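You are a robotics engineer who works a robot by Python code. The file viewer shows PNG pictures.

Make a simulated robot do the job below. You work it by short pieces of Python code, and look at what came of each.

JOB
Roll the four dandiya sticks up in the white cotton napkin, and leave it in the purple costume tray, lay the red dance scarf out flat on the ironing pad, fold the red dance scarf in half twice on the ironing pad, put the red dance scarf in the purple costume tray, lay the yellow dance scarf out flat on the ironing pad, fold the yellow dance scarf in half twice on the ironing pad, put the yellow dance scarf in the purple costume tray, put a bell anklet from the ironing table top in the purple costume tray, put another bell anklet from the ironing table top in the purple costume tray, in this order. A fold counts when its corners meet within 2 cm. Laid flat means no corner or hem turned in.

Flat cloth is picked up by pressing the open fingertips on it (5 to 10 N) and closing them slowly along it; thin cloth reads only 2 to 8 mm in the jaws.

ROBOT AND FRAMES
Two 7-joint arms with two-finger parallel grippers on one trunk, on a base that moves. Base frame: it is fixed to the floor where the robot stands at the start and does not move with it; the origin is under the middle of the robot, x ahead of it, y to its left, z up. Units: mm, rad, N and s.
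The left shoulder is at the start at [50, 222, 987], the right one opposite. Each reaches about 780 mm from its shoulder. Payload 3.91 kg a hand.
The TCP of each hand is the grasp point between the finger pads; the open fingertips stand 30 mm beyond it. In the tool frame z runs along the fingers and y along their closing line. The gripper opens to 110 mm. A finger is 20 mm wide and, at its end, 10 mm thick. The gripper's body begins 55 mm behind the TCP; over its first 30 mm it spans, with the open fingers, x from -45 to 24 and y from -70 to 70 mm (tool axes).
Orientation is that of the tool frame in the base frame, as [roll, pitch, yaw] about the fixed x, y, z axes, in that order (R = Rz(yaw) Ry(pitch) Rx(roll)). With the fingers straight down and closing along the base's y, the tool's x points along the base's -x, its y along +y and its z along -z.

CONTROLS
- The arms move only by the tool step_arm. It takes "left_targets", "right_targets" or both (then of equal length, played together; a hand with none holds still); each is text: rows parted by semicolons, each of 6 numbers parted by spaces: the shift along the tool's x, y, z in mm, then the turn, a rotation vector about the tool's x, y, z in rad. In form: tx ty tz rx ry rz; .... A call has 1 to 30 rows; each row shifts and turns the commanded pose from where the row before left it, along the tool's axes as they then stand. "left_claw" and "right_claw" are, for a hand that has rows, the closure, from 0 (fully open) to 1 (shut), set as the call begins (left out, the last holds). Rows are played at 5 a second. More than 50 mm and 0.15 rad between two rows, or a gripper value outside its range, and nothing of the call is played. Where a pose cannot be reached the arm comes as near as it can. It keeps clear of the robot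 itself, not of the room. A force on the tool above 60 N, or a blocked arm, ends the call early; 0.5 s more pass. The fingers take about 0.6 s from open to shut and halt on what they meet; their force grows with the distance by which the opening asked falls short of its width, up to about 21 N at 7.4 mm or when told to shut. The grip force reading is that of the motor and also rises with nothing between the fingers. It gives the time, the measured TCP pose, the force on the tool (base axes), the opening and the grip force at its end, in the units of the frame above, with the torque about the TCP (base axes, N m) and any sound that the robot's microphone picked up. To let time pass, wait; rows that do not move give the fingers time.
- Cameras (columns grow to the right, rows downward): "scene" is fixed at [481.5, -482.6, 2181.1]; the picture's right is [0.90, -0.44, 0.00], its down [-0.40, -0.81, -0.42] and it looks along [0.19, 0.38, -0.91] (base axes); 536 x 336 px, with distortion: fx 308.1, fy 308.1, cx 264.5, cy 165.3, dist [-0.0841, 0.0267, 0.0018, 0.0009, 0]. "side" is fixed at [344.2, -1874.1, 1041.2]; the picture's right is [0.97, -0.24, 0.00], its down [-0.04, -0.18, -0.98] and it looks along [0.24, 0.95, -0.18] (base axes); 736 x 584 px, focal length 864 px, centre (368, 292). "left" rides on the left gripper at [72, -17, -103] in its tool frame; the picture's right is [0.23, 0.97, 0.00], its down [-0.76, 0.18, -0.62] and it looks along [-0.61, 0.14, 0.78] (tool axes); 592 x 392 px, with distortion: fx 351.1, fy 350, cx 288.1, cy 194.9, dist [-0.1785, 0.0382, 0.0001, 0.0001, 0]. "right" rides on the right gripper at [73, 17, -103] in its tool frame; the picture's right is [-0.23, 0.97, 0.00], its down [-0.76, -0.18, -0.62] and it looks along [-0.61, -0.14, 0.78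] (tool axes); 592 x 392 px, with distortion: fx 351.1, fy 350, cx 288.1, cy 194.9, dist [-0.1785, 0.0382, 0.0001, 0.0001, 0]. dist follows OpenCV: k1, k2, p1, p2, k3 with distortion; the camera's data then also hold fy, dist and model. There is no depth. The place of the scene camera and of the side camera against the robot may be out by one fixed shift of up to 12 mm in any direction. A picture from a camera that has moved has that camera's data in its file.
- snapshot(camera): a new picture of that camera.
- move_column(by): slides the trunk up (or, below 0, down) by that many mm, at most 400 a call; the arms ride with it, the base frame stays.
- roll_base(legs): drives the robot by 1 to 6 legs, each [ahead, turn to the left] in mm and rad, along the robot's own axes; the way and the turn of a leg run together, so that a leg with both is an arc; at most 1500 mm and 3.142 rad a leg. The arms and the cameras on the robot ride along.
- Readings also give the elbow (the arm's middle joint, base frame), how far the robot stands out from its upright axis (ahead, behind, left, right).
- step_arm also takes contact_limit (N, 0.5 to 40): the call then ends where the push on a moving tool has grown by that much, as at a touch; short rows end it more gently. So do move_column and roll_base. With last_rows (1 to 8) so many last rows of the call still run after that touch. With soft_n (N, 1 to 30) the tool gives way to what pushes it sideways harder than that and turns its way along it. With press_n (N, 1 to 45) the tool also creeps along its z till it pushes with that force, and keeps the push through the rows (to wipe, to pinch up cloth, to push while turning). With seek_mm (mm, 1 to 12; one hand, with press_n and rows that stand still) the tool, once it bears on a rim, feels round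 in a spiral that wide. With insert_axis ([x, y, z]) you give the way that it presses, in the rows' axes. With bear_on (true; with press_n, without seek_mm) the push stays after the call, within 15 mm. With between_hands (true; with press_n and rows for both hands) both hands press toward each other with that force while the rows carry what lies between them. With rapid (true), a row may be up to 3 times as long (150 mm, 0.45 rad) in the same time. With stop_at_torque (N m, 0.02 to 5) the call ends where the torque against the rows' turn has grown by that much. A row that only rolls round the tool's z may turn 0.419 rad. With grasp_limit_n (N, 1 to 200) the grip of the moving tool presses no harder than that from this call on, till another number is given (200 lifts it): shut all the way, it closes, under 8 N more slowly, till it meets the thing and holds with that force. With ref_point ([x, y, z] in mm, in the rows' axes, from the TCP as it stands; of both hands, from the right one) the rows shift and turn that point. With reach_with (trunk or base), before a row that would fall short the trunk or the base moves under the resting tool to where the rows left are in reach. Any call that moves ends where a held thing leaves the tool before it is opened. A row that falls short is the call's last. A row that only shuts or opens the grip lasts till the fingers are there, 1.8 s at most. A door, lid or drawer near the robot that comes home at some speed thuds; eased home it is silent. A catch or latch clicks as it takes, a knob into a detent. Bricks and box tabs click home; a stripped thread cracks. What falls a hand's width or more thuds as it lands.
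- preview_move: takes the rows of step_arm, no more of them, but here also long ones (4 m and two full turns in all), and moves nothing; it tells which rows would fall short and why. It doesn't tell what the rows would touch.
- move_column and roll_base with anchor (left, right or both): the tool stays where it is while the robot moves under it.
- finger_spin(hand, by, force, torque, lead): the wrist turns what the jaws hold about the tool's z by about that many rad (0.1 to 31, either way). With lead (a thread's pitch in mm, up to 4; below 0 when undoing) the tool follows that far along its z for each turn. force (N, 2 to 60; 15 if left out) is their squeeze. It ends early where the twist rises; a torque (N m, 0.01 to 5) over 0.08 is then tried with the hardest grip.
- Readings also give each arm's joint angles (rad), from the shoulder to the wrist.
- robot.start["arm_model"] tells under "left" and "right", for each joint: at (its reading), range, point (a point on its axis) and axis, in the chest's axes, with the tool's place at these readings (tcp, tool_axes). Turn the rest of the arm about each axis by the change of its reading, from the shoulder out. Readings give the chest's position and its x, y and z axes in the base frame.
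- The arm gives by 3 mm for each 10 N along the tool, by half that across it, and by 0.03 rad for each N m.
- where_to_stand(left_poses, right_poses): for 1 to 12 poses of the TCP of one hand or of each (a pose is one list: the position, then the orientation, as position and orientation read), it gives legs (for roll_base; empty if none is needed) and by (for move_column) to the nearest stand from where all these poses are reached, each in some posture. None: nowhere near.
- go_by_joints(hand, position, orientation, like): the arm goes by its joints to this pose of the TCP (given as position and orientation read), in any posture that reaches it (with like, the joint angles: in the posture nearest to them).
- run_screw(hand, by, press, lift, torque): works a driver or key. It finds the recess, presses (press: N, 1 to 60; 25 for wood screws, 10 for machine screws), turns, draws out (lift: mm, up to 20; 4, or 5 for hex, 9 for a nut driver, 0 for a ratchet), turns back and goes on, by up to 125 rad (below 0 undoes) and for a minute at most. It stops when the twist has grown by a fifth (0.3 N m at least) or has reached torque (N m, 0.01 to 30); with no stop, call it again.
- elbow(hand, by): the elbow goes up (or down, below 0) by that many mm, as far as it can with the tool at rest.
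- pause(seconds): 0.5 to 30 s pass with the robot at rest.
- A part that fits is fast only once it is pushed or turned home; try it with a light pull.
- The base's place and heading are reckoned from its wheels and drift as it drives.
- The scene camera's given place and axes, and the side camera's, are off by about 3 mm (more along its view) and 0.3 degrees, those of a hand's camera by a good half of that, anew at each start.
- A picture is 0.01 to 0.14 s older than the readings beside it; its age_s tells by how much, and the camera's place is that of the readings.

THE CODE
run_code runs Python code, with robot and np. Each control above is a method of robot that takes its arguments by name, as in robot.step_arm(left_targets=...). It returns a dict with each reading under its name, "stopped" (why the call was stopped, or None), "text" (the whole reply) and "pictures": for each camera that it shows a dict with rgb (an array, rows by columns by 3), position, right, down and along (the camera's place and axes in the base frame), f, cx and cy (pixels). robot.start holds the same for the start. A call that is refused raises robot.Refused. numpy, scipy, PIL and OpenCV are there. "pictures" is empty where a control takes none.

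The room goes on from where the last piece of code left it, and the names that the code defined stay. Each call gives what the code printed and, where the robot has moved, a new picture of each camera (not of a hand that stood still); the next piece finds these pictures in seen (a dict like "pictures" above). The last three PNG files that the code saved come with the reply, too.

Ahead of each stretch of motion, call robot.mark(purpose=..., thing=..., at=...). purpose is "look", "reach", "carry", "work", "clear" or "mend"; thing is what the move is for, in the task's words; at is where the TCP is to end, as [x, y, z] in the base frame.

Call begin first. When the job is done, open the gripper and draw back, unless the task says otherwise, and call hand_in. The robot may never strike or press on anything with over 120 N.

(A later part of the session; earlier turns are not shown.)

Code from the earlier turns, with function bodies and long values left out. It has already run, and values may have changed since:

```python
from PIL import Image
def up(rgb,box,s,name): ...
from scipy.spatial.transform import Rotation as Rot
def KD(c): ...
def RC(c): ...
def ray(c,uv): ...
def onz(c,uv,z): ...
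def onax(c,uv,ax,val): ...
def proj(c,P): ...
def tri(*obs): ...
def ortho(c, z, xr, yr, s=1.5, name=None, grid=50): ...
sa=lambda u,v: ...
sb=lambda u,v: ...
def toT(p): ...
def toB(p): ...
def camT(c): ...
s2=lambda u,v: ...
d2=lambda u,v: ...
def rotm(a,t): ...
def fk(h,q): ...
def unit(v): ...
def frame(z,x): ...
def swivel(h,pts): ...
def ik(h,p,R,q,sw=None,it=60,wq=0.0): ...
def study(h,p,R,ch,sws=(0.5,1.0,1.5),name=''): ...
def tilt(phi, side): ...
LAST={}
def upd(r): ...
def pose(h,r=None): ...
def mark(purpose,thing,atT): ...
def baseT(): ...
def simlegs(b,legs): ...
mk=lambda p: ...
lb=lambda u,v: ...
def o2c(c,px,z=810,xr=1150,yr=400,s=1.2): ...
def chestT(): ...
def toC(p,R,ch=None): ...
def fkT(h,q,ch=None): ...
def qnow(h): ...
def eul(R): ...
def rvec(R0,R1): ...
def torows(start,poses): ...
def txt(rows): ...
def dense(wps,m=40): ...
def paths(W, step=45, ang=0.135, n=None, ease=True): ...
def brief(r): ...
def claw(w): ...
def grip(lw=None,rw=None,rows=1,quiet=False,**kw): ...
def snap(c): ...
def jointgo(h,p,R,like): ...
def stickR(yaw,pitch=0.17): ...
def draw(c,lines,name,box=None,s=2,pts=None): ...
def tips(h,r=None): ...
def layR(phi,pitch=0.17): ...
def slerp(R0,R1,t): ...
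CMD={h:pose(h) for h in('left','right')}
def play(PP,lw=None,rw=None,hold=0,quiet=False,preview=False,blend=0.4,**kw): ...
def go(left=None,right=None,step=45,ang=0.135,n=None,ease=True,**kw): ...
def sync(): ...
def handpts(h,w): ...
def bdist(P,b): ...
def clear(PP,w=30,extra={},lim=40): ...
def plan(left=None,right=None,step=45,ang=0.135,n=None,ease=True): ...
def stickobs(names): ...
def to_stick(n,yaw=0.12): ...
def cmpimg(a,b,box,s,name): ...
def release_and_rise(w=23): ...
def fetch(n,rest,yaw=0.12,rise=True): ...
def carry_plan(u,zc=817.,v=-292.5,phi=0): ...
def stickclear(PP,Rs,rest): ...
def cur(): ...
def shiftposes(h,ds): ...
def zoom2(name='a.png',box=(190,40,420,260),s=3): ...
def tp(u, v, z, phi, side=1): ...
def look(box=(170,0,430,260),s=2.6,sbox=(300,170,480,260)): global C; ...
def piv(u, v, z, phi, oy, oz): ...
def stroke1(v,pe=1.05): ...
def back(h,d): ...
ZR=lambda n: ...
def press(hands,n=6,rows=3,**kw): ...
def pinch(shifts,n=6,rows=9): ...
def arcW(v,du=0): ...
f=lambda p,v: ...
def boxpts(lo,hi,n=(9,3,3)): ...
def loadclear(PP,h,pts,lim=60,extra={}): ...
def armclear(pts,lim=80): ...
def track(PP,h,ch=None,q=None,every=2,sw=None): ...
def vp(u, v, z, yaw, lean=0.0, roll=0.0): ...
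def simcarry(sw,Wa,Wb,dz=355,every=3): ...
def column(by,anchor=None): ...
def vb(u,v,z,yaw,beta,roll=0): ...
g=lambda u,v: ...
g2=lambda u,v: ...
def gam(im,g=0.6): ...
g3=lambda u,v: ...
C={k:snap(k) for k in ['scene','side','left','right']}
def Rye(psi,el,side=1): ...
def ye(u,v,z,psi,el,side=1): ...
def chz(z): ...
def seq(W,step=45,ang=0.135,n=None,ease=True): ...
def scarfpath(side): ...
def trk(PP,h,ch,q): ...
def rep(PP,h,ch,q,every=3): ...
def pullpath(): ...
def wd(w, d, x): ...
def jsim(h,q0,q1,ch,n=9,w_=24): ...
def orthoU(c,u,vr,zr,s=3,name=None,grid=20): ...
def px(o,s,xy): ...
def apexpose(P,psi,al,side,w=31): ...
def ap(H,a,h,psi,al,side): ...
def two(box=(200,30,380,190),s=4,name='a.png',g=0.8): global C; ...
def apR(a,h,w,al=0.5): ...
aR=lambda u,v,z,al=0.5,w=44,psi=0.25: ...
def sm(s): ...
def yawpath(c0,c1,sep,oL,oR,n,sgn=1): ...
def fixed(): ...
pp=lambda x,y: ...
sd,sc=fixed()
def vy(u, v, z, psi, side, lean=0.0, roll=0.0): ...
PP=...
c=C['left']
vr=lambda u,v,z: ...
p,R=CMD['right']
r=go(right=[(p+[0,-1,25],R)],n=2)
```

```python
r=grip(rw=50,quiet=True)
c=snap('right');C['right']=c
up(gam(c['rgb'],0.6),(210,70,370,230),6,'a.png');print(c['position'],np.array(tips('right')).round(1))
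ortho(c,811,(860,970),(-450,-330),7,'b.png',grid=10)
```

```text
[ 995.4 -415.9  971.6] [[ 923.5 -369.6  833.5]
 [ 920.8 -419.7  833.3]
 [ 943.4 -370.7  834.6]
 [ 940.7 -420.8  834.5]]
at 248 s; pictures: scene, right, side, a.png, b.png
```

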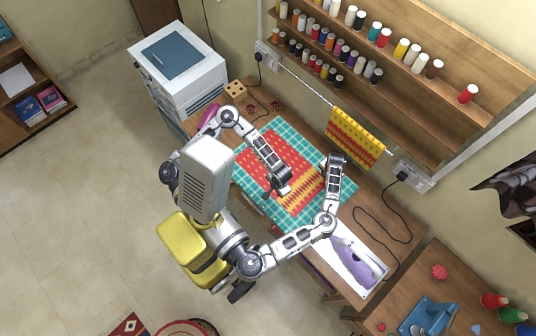

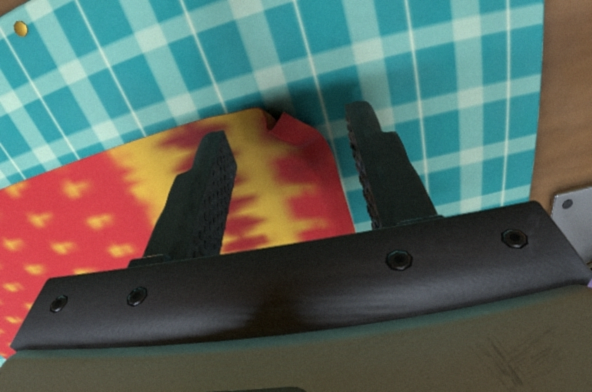

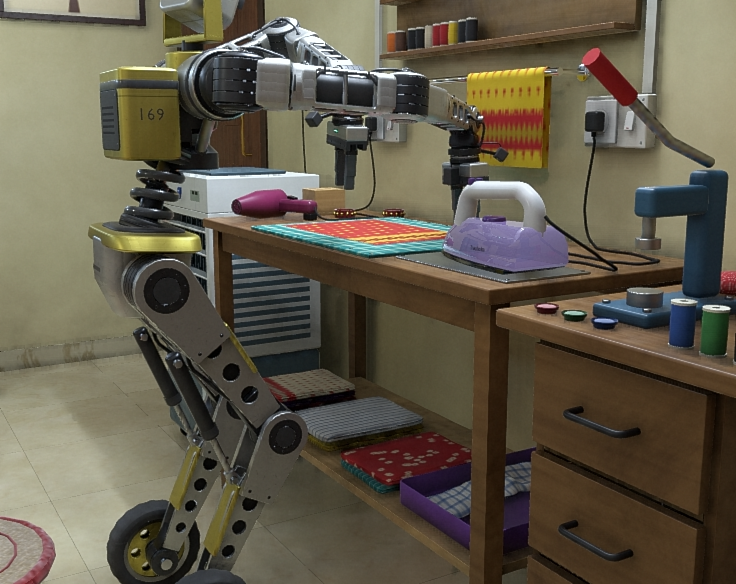

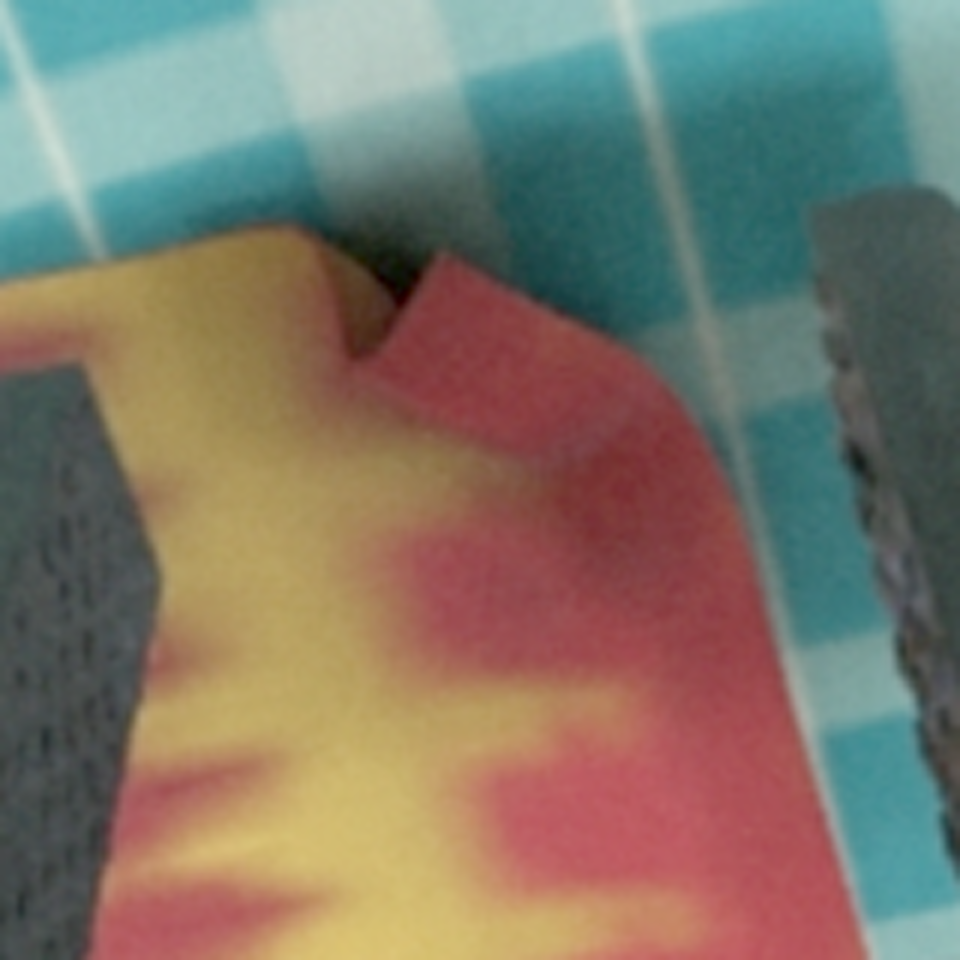

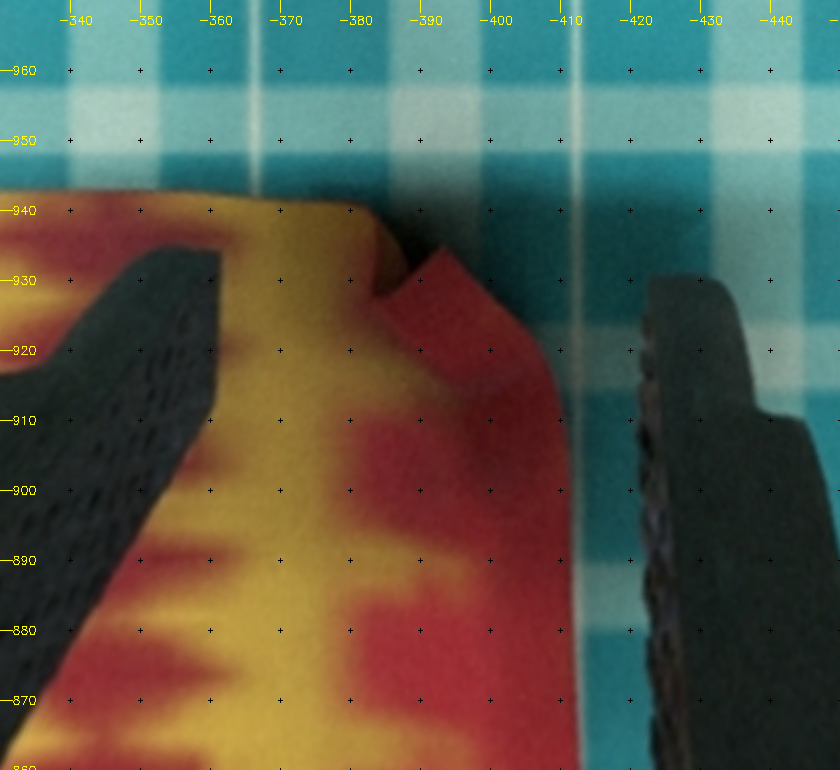

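```python
def fing(P,psi,tl,side,w,which=1):
    # pose that puts the inner tip edge (middle) of the finger on the +psi (which=1) or -psi side at P; tl>0 lowers that finger
    el=-np.pi/2-which*tl;R=Rye(psi,el,side)
    d=np.array([np.cos(psi),np.sin(psi),0]);y=R[:,1]*np.sign(R[:,1]@d)*which
    return (np.array(P,float)-y*w/2-R[:,2]*30,R)
PP=plan(left=[ye(800,-245,880,0.7,-1.52),ye(900,-220,822,0,-np.pi/2)],right=[vy(915,-388,850,0.4,-1,0,0),fing((927,-391,836),-0.7,0.12,-1,50)],ang=0.145)
CH=chestT();rep(PP,'right',CH,qnow('right'),8);rep(PP,'left',CH,qnow('left'),8);clear(PP,50,{'yellow':((1033,-512,956),(1056,-250,1160))})
pv_=play(PP,preview=True)
Cprev=C['right']
if 'every row' in pv_['text']:
    r=play(PP,lw=50,rw=50)
    c=snap('right');C['right']=c
    up(gam(c['rgb'],0.6),(190,50,370,230),5,'a.png');print(c['position'],np.array(tips('right')).round(1))
    ortho(c,811,(860,990),(-450,-320),6,'b.png',grid=10)
```

```text
r 0 [ 930. -394.  836.] [1.5, 0.28, -1.66, 0.93, 1.55, -1.4, -2.36] e0 el [ 676. -547. 1093.] wr [ 918. -394. 1056.] {}
r 8 [ 914. -387.  849.] [1.52, 0.27, -1.65, 0.95, 1.59, -1.47, -1.24] e0 el [ 677. -546. 1099.] wr [ 916. -388. 1069.] {}
r 16 [ 908. -375.  839.] [1.49, 0.23, -1.62, 0.84, 1.67, -1.5, -0.3] e0 el [ 679. -534. 1089.] wr [ 928. -392. 1057.] {}
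l 0 [ 699. -287.  912.] [1.99, 0.06, -1.94, 1.74, 1.93, -1.31, 1.38] e0 el [ 672.  -42. 1230.] wr [ 695. -312. 1131.] {}
l 8 [ 807. -243.  876.] [1.81, 0.21, -1.96, 1.5, 1.79, -1.28, 0.31] e0 el [ 687.    3. 1177.] wr [ 799. -250. 1096.] {}
l 16 [ 900. -220.  822.] [1.59, 0.1, -1.92, 0.93, 1.8, -1.31, -0.75] e0 el [ 696.  -29. 1113.] wr [ 900. -220. 1042.] {}
left 17 rows, near: {'table': (14, 16)}
right 17 rows, near: {'table': (27, 0), 'yellow': (11, 0)}
hands apart 55.0
17 rows: every row is in reach
t=251.8 stop=None
 l p[ 900.3 -219.5  851.6] z[-0.0, -0.0, -1.0] x[-0.0, 1.0, 0.0] F[-0.2 -1.8  0.9] w49.8 g0.1 q[1.58, 0.1, -1.9, 0.92, 1.78, -1.32, -0.76] el[ 695.5  -28.7 1111. ]
 r p[ 911.5 -378.3  867.5] z[-0.09, 0.07, -0.99] x[-0.64, -0.77, 0.0] F[-2.2  0.9  0.9] w50.2 g0.1 q[1.49, 0.23, -1.63, 0.84, 1.68, -1.49, -0.3] el[ 678.4 -533.7 1090. ]
 chest z 1116 left joints allow a turn about the tool's z of: [2.269, -3.84] | right joints allow a turn about the tool's z of: [3.316, -2.618]
[ 860.7 -430.5  972.5] [[ 934.4 -384.4  834.8]
 [ 896.2 -352.4  840.6]
 [ 921.5 -399.7  834.8]
 [ 883.3 -367.7  840.6]]
at 252 s; pictures: scene, right, left, side, a.png, b.png
```

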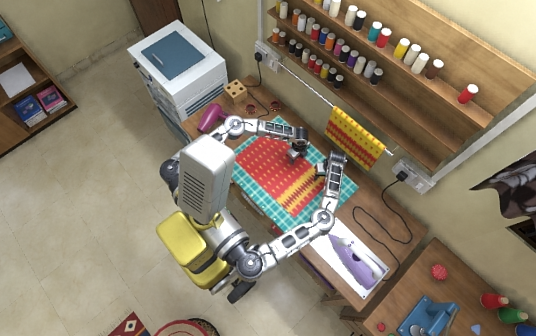

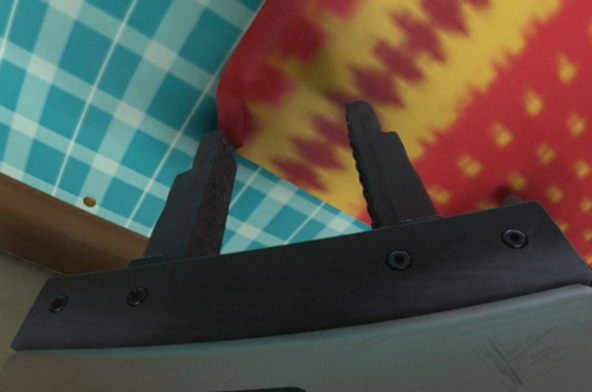

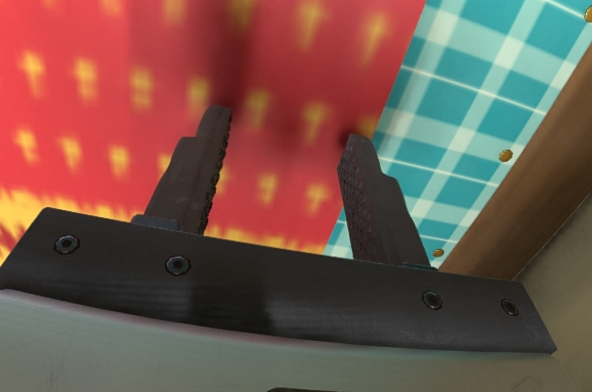

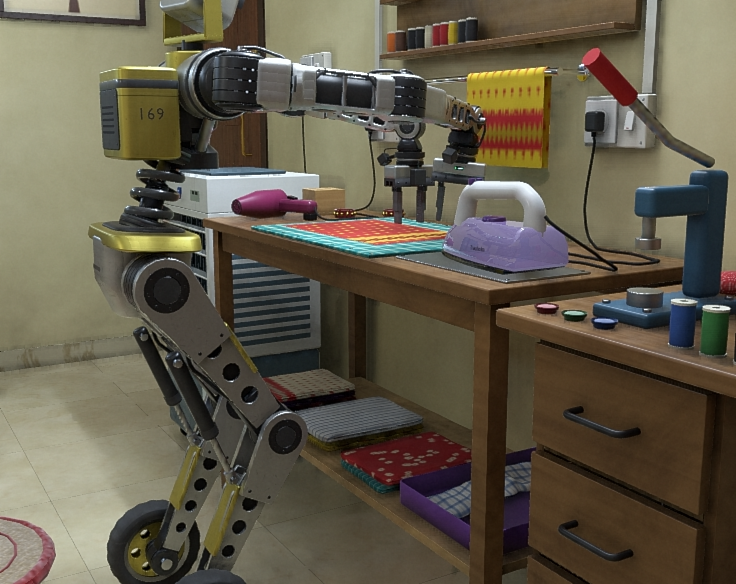

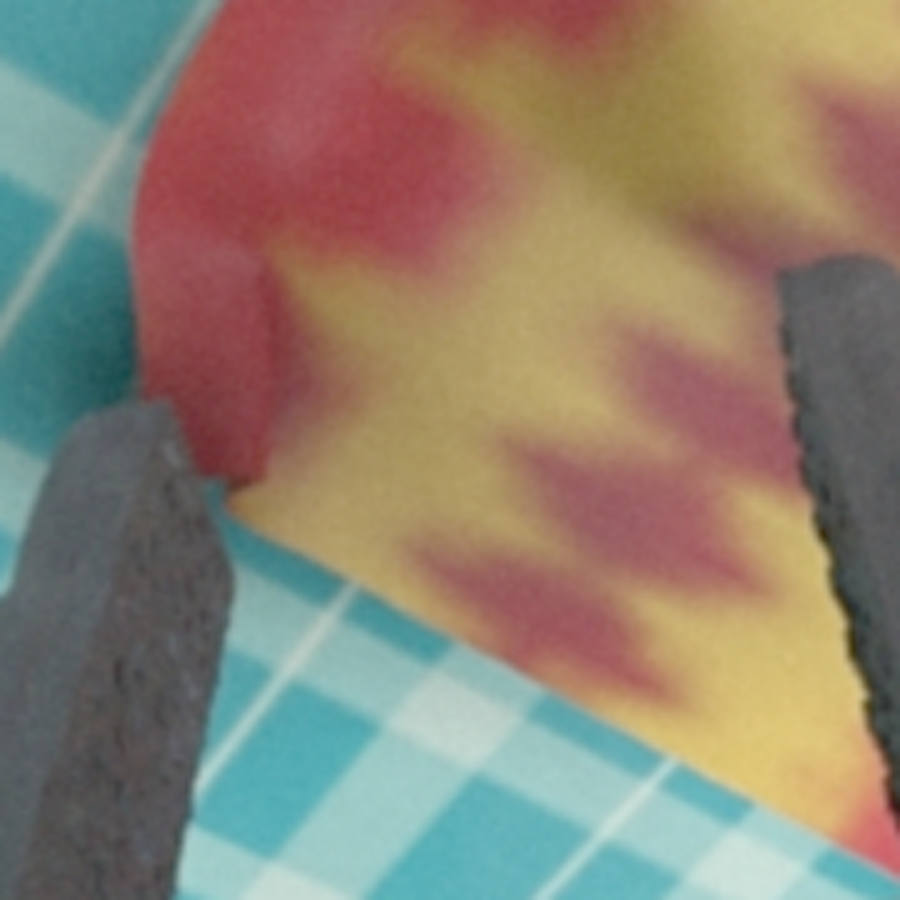

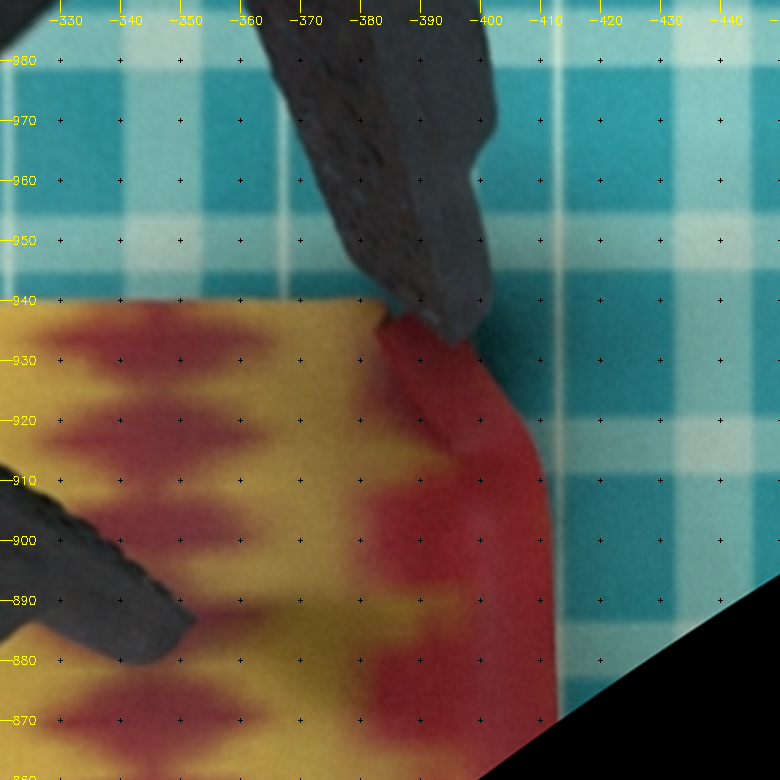

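```python
mark('mend','red dance scarf',(930,-383,841))
r=go(left=[ye(899,-220,811.5,0,-np.pi/2)],right=[fing((926.5,-390.5,826),-0.7,0.12,-1,50)],n=2,quiet=True)
r=press(['left'],6,rows=2,bear_on=True)
r=go(right=[fing((926.5,-390.5,814),-0.7,0.12,-1,50)],n=2,quiet=True)
r=press(['right'],3,rows=2);brief(r)
z0=np.array(tips('right'))[[0,2],2].mean();print(np.array(tips('right')).round(1))
c=snap('right');up(gam(c['rgb'],0.6),(190,50,370,230),5,'c.png')
W=[fing((926.5+4*s,-390.5-17*s,z0),-0.7-0.7*s,0.12,-1,50) for s in np.linspace(0,1,7)[1:]]
r=play({'right':W},press_n=3)
c=snap('right');up(gam(c['rgb'],0.6),(190,50,370,230),5,'b.png')
p,R=CMD['right'];r=go(right=[(p+[0,0,22],R)],n=2,quiet=True)
c=snap('right');C['right']=c;up(gam(c['rgb'],0.6),(190,50,370,230),5,'a.png')
```

```text
t=254.9 stop=None
 l p[ 898.4 -220.   838.9] z[0.0, 0.0, -1.0] x[-0.0, 1.0, -0.0] F[ 0.1 -0.3  6.3] w49.6 g0.1 q[1.55, 0.1, -1.91, 0.92, 1.76, -1.29, -0.75] el[ 695.2  -29.7 1104. ]
 r p[ 909.8 -376.6  844.1] z[-0.09, 0.08, -0.99] x[-0.64, -0.77, 0.0] F[-1.1  1.3  1.1] w50.2 g0.0 q[1.44, 0.22, -1.63, 0.8, 1.66, -1.46, -0.32] el[ 677.6 -529.3 1077. ]
 chest z 1116 right joints allow a turn about the tool's z of: [3.316, -2.618]
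[[ 932.5 -382.6  811.2]
 [ 894.3 -350.6  817.4]
 [ 919.7 -397.9  811.2]
 [ 881.4 -366.   817.4]]
t=256.6 stop=None
 l p[ 898.3 -220.   838.9] z[0.0, 0.0, -1.0] x[-0.0, 1.0, -0.0] F[ 0.5 -0.6  5.9] w49.6 g0.0 q[1.55, 0.1, -1.91, 0.92, 1.76, -1.29, -0.75] el[ 695.2  -29.7 1104. ]
 r p[ 927.  -385.2  842.2] z[-0.02, 0.11, -0.99] x[-0.99, -0.16, 0.0] F[-1.8  1.2  1.6] w49.8 g0.1 q[1.42, 0.24, -1.59, 0.79, 1.61, -1.39, 0.36] el[ 675.9 -535.  1072. ]
 chest z 1116 right joints allow a turn about the tool's z of: [2.618, -3.316]
at 258 s; pictures: scene, right, left, side, c.png, b.png, a.png
```

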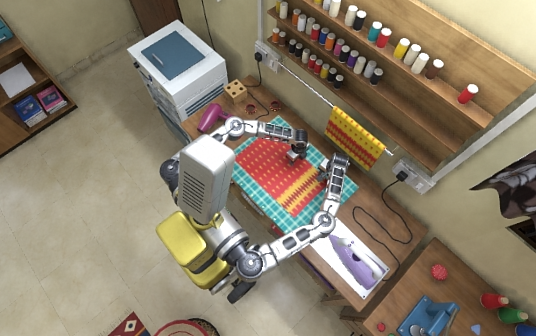

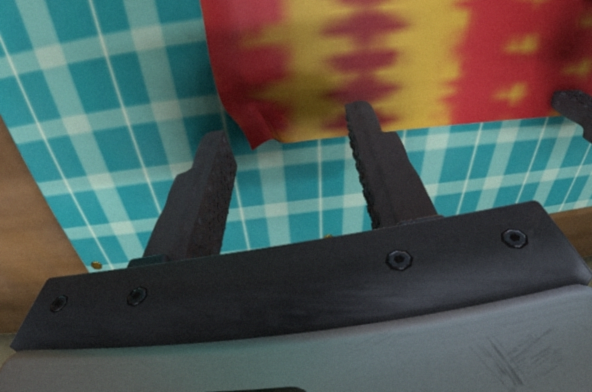

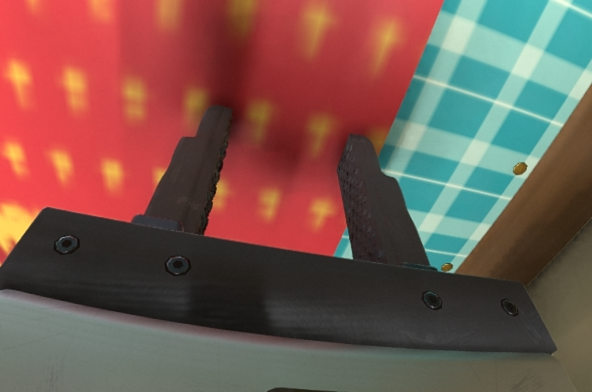

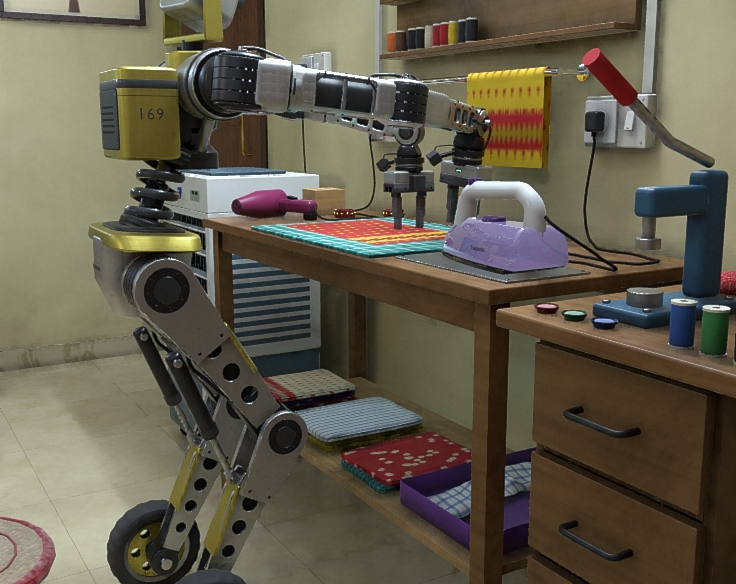

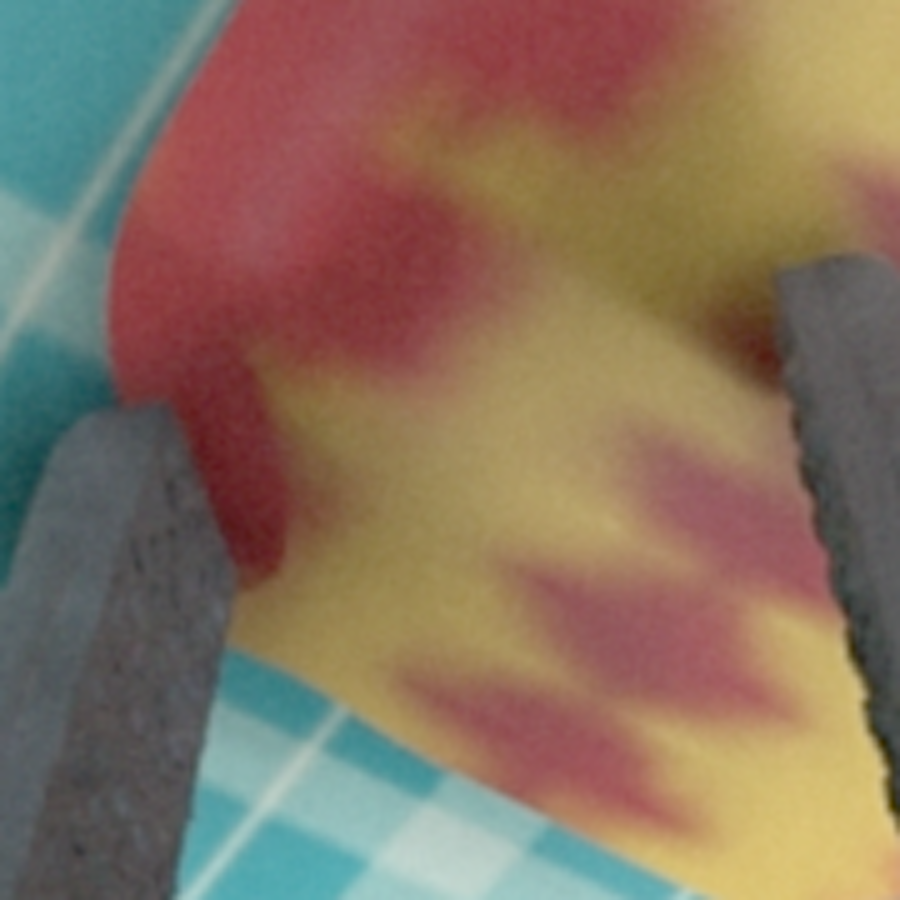

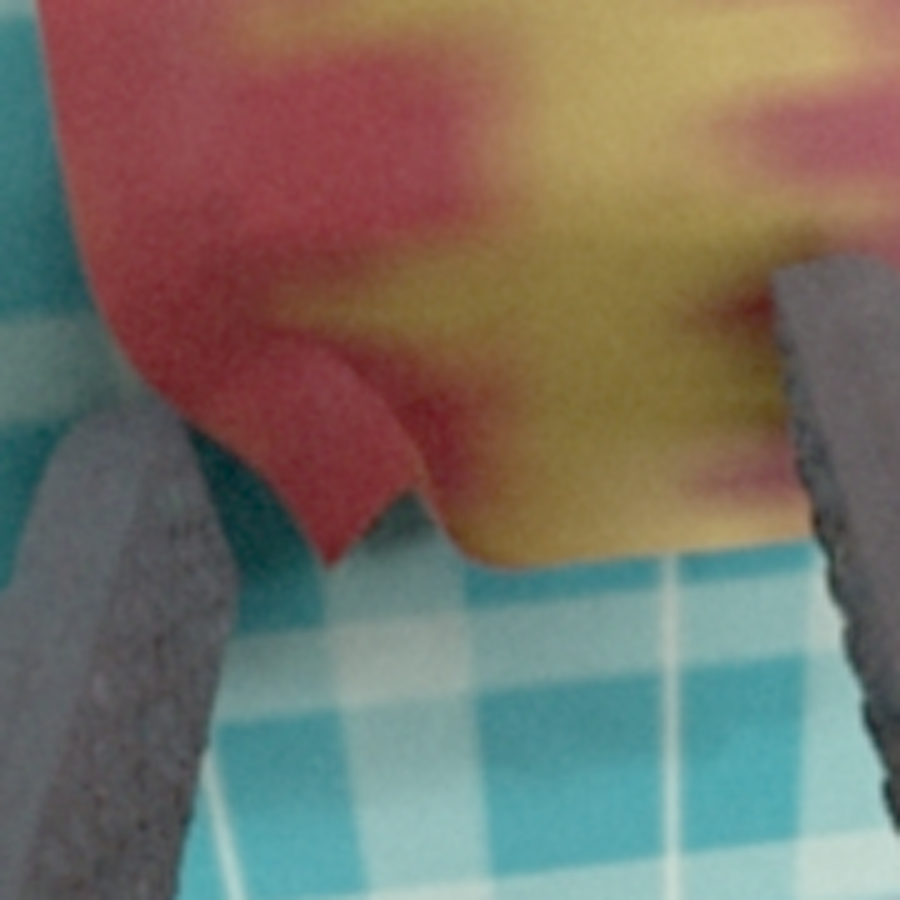

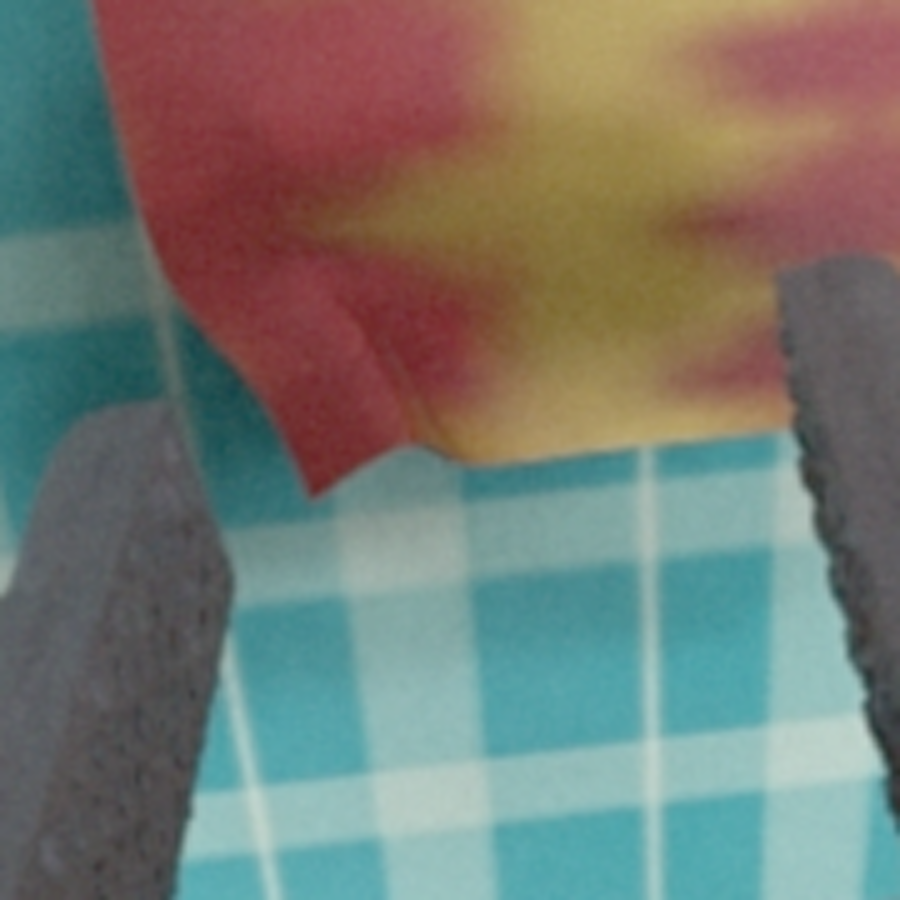

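```python
ca=C['right'];cb=dict(ca);pm,Rm=pose('right');cb['position']=np.array(ca['position'])+np.array([927,-385.2,842.2])-pm
f=lambda x,y:px((190,50),5,(x,y))
print('C0',tri((ca,f(313,498)),(cb,f(331,568))),'S1',tri((ca,f(412,443)),(cb,f(416,487))),'S2',tri((ca,f(470,464)),(cb,f(490,567))),'pad',tri((ca,f(647,480)),(cb,f(673,593))))
ortho(ca,811,(880,970),(-440,-340),8,'a.png',grid=10)
print(ca['position'],LAST['right_force'],LAST['right_moment'])
sd,sc=fixed();ortho(sc,809,(620,1000),(-460,60),1.8,'b.png')
```

```text
C0 (array([ 976.4, -401.8,  749.5]), [1.7, 1.7]) S1 (array([1040.2, -385.7,  616.7]), [0.4, 0.4]) S2 (array([ 940.6, -383.7,  810.2]), [0.7, 0.7]) pad (array([ 938.9, -367.9,  820.3]), [0.0, 0.0])
[ 854.1 -393.1  967.2] [-0.9, 0.1, -2.5] [0.04, 0.04, -0.05]
at 258 s; pictures: a.png, b.png
```

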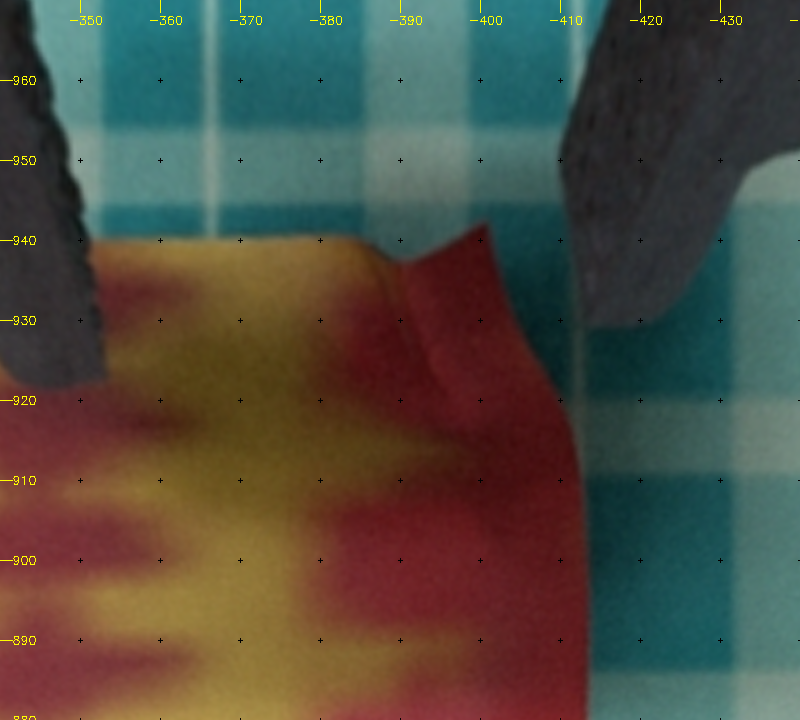

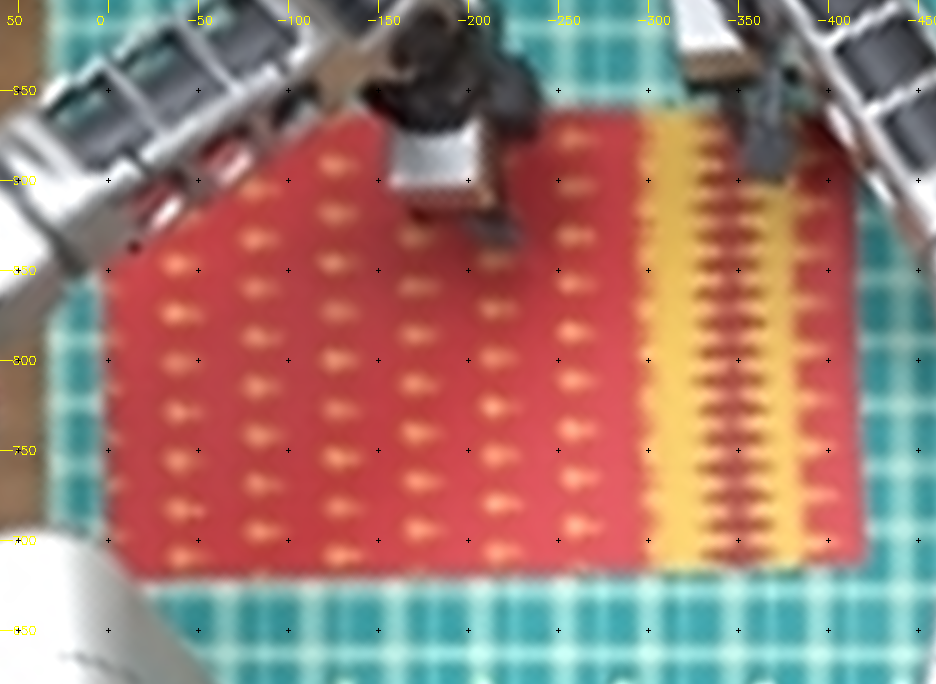

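```python
r=upd(robot.pause(seconds=2));brief(r)
c=snap('right');cmpimg(gam(ca['rgb']),gam(c['rgb']),(205,80,305,170),7,'a.png')
```

```text
t=259.6 stop=None
 l p[ 898.4 -220.   838.9] z[0.0, 0.0, -1.0] x[-0.0, 1.0, -0.0] F[-0.  -0.4  6.1] w49.6 g0.1 q[1.55, 0.1, -1.91, 0.92, 1.76, -1.29, -0.75] el[ 695.2  -29.7 1104. ]
 r p[ 926.9 -386.5  862. ] z[-0.02, 0.11, -0.99] x[-0.99, -0.16, 0.0] F[-0.9  0.4 -2.4] w50.2 g0.1 q[1.45, 0.26, -1.58, 0.83, 1.61, -1.43, 0.38] el[ 676.4 -540.4 1082. ]
 chest z 1116
at 260 s; pictures: scene, side, a.png
```

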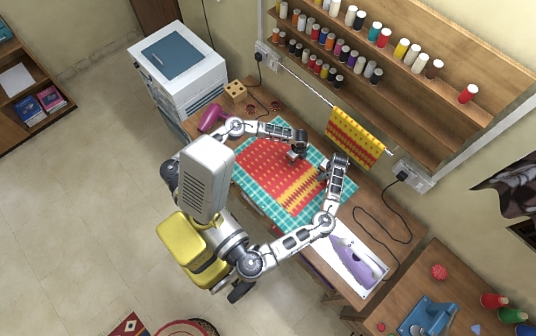

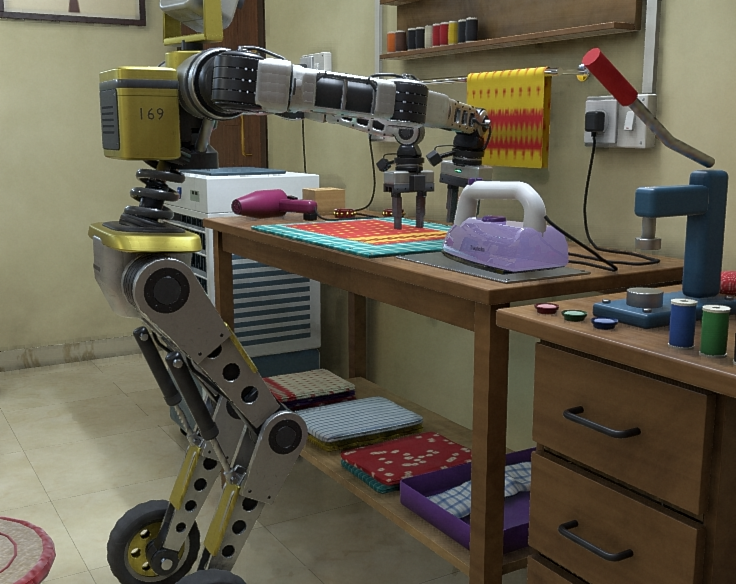

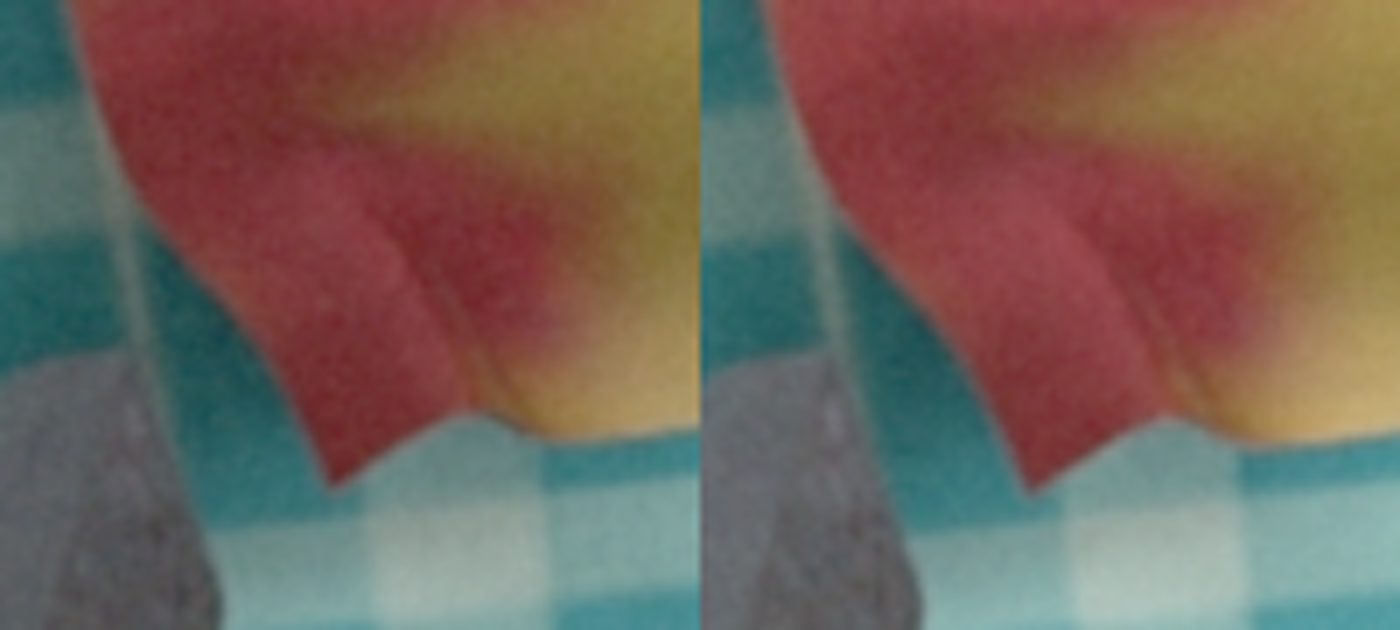

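```python
vr=lambda u,v,z:ye(u,v,z,-1.3,-np.pi/2,-1)
r=go(right=[vr(924,-388,832)],n=3,rw=0,quiet=True)
r=go(right=[vr(926,-389,823),vr(930,-393,816),vr(933,-396,811.5)],step=6,quiet=True)
r=press(['right'],6,rows=2)
r=play({'right':shiftposes('right',[np.array([2.5,-5,0])*(i+1)/3 for i in range(3)])},press_n=6,hold=8)
p,R=CMD['right'];r=go(right=[(p+[0,0,10],R),ye(925,-397,838,-0.9,-np.pi/2,-1)],step=15,quiet=True)
r=grip(rw=50,quiet=True)
c=snap('right');C['right']=c;up(gam(c['rgb'],0.6),(190,50,370,230),5,'a.png')
ortho(c,811,(880,970),(-440,-340),8,'b.png',grid=10)
```

```text
t=264.9 stop=None
 l p[ 898.2 -220.   838.8] z[0.0, 0.0, -1.0] x[-0.0, 1.0, 0.0] F[ 0.9 -1.   5.8] w49.6 g0.1 q[1.55, 0.1, -1.91, 0.92, 1.76, -1.29, -0.75] el[ 695.2  -29.7 1104. ]
 r p[ 935.5 -399.4  839.7] z[-0.0, 0.01, -1.0] x[-0.96, -0.27, 0.0] F[-3.8  3.5  6.3] w0.0 g16.6 q[1.43, 0.19, -1.61, 0.72, 1.54, -1.42, 0.24] el[ 678.6 -522.3 1073. ]
 chest z 1116 right joints allow a turn about the tool's z of: [2.793, -3.142]
at 267 s; pictures: scene, right, side, a.png, b.png
```

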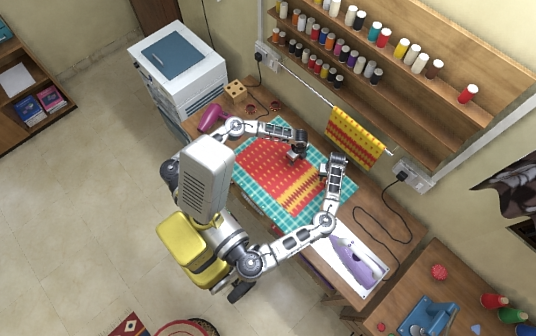

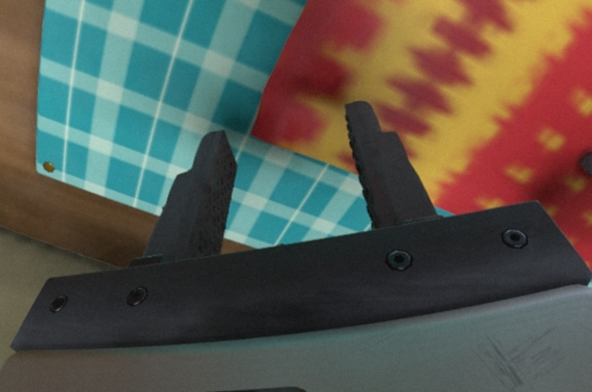

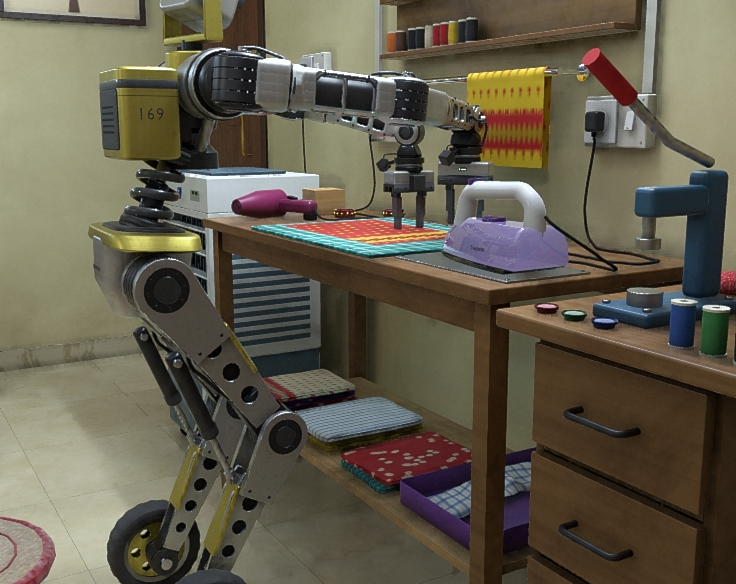

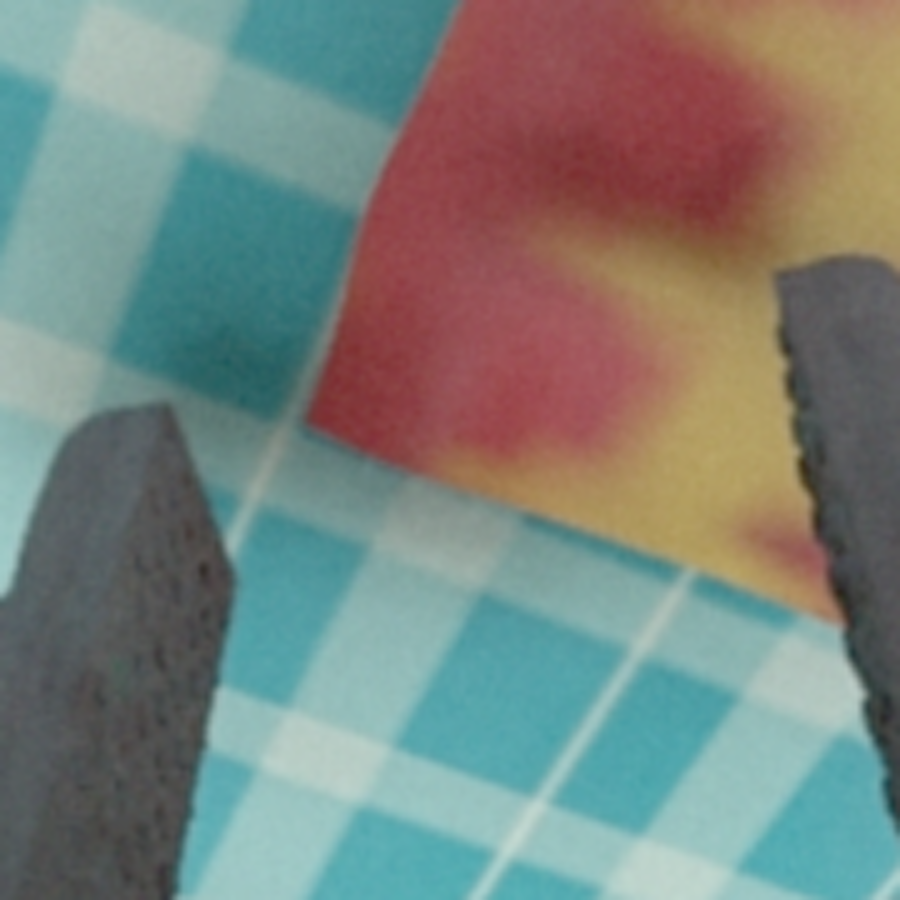

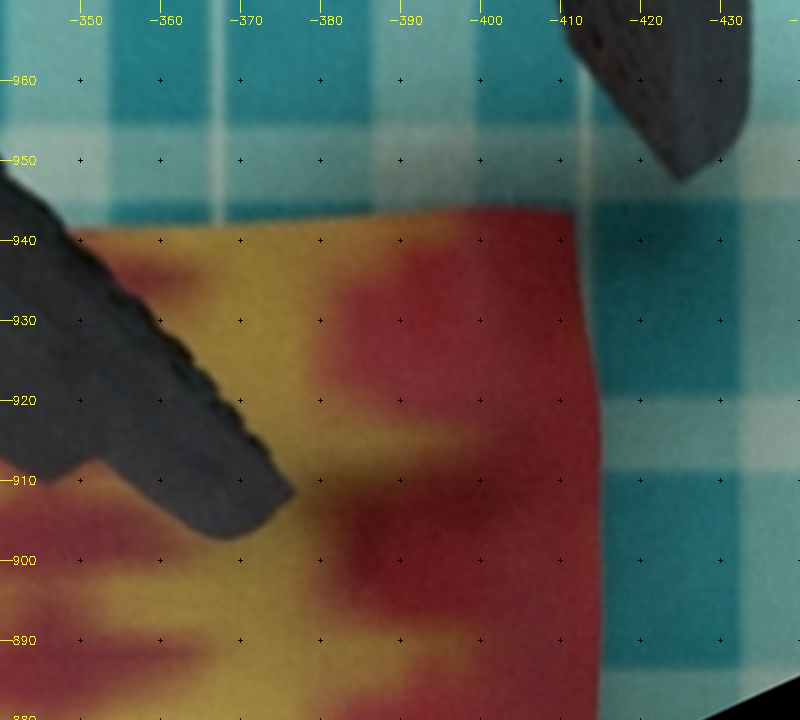

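```python
mark('reach','red dance scarf',(917,-7,870))
V=lambda u,v,z,side,tl=0.0,psi=0.0: ye(u,v,z,psi,-np.pi/2-tl,side)
PP=plan(left=[V(900,-205,845,1),V(915,-15,845,1)],right=[V(925,-398,845,-1,0,-0.6),V(926,-400,845,-1)],step=45)
CH=chestT();rep(PP,'right',CH,qnow('right'),8);rep(PP,'left',CH,qnow('left'),8)
r=play(PP,lw=38,rw=38)
two((170,20,430,220),2.7,'c.png')
a=ortho(C['left'],810.5,(860,990),(-60,50),5,grid=10);b=ortho(C['right'],810.5,(860,990),(-460,-350),5,grid=10);Image.fromarray(np.hstack([a,b])).save('a.png')
sd,sc=fixed();ortho(sc,809,(620,1000),(-460,60),1.8,'b.png')
```

```text
r 0 [ 925. -398.  839.] [1.47, 0.26, -1.59, 0.88, 1.52, -1.48, -0.16] e0 el [ 676. -542. 1087.] wr [ 925. -398. 1059.] {}
r 7 [ 926. -400.  845.] [1.48, 0.26, -1.59, 0.87, 1.54, -1.48, -0.98] e0 el [ 676. -543. 1091.] wr [ 926. -400. 1065.] {}
l 0 [ 899. -216.  819.] [1.57, 0.12, -1.9, 0.94, 1.77, -1.31, -0.75] e0 el [ 695.  -25. 1110.] wr [ 899. -216. 1039.] {}
l 7 [915. -15. 845.] [1.65, 0.57, -1.92, 1.09, 1.77, -1.33, -1.06] e0 el [ 661.  105. 1129.] wr [ 915.  -15. 1065.] {}
t=269.2 stop=None
 l p[914.8 -15.6 872.9] z[-0.0, -0.0, -1.0] x[-0.0, 1.0, -0.0] F[ 0.8 -1.6  0.8] w37.6 g0.1 q[1.63, 0.57, -1.9, 1.1, 1.76, -1.34, -1.06] el[ 660.3  105.8 1126. ]
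 r p[ 926.1 -401.3  872.4] z[0.0, -0.0, -1.0] x[-0.0, -1.0, 0.0] F[-1.8 -0.4  0. ] w38.0 g0.0 q[1.48, 0.26, -1.6, 0.88, 1.54, -1.48, -0.98] el[ 676.5 -543.5 1090. ]
 chest z 1117 left joints allow a turn about the tool's z of: [1.92, -4.189] | right joints allow a turn about the tool's z of: [4.014, -1.92]
at 269 s; pictures: scene, right, left, side, c.png, a.png, b.png
```

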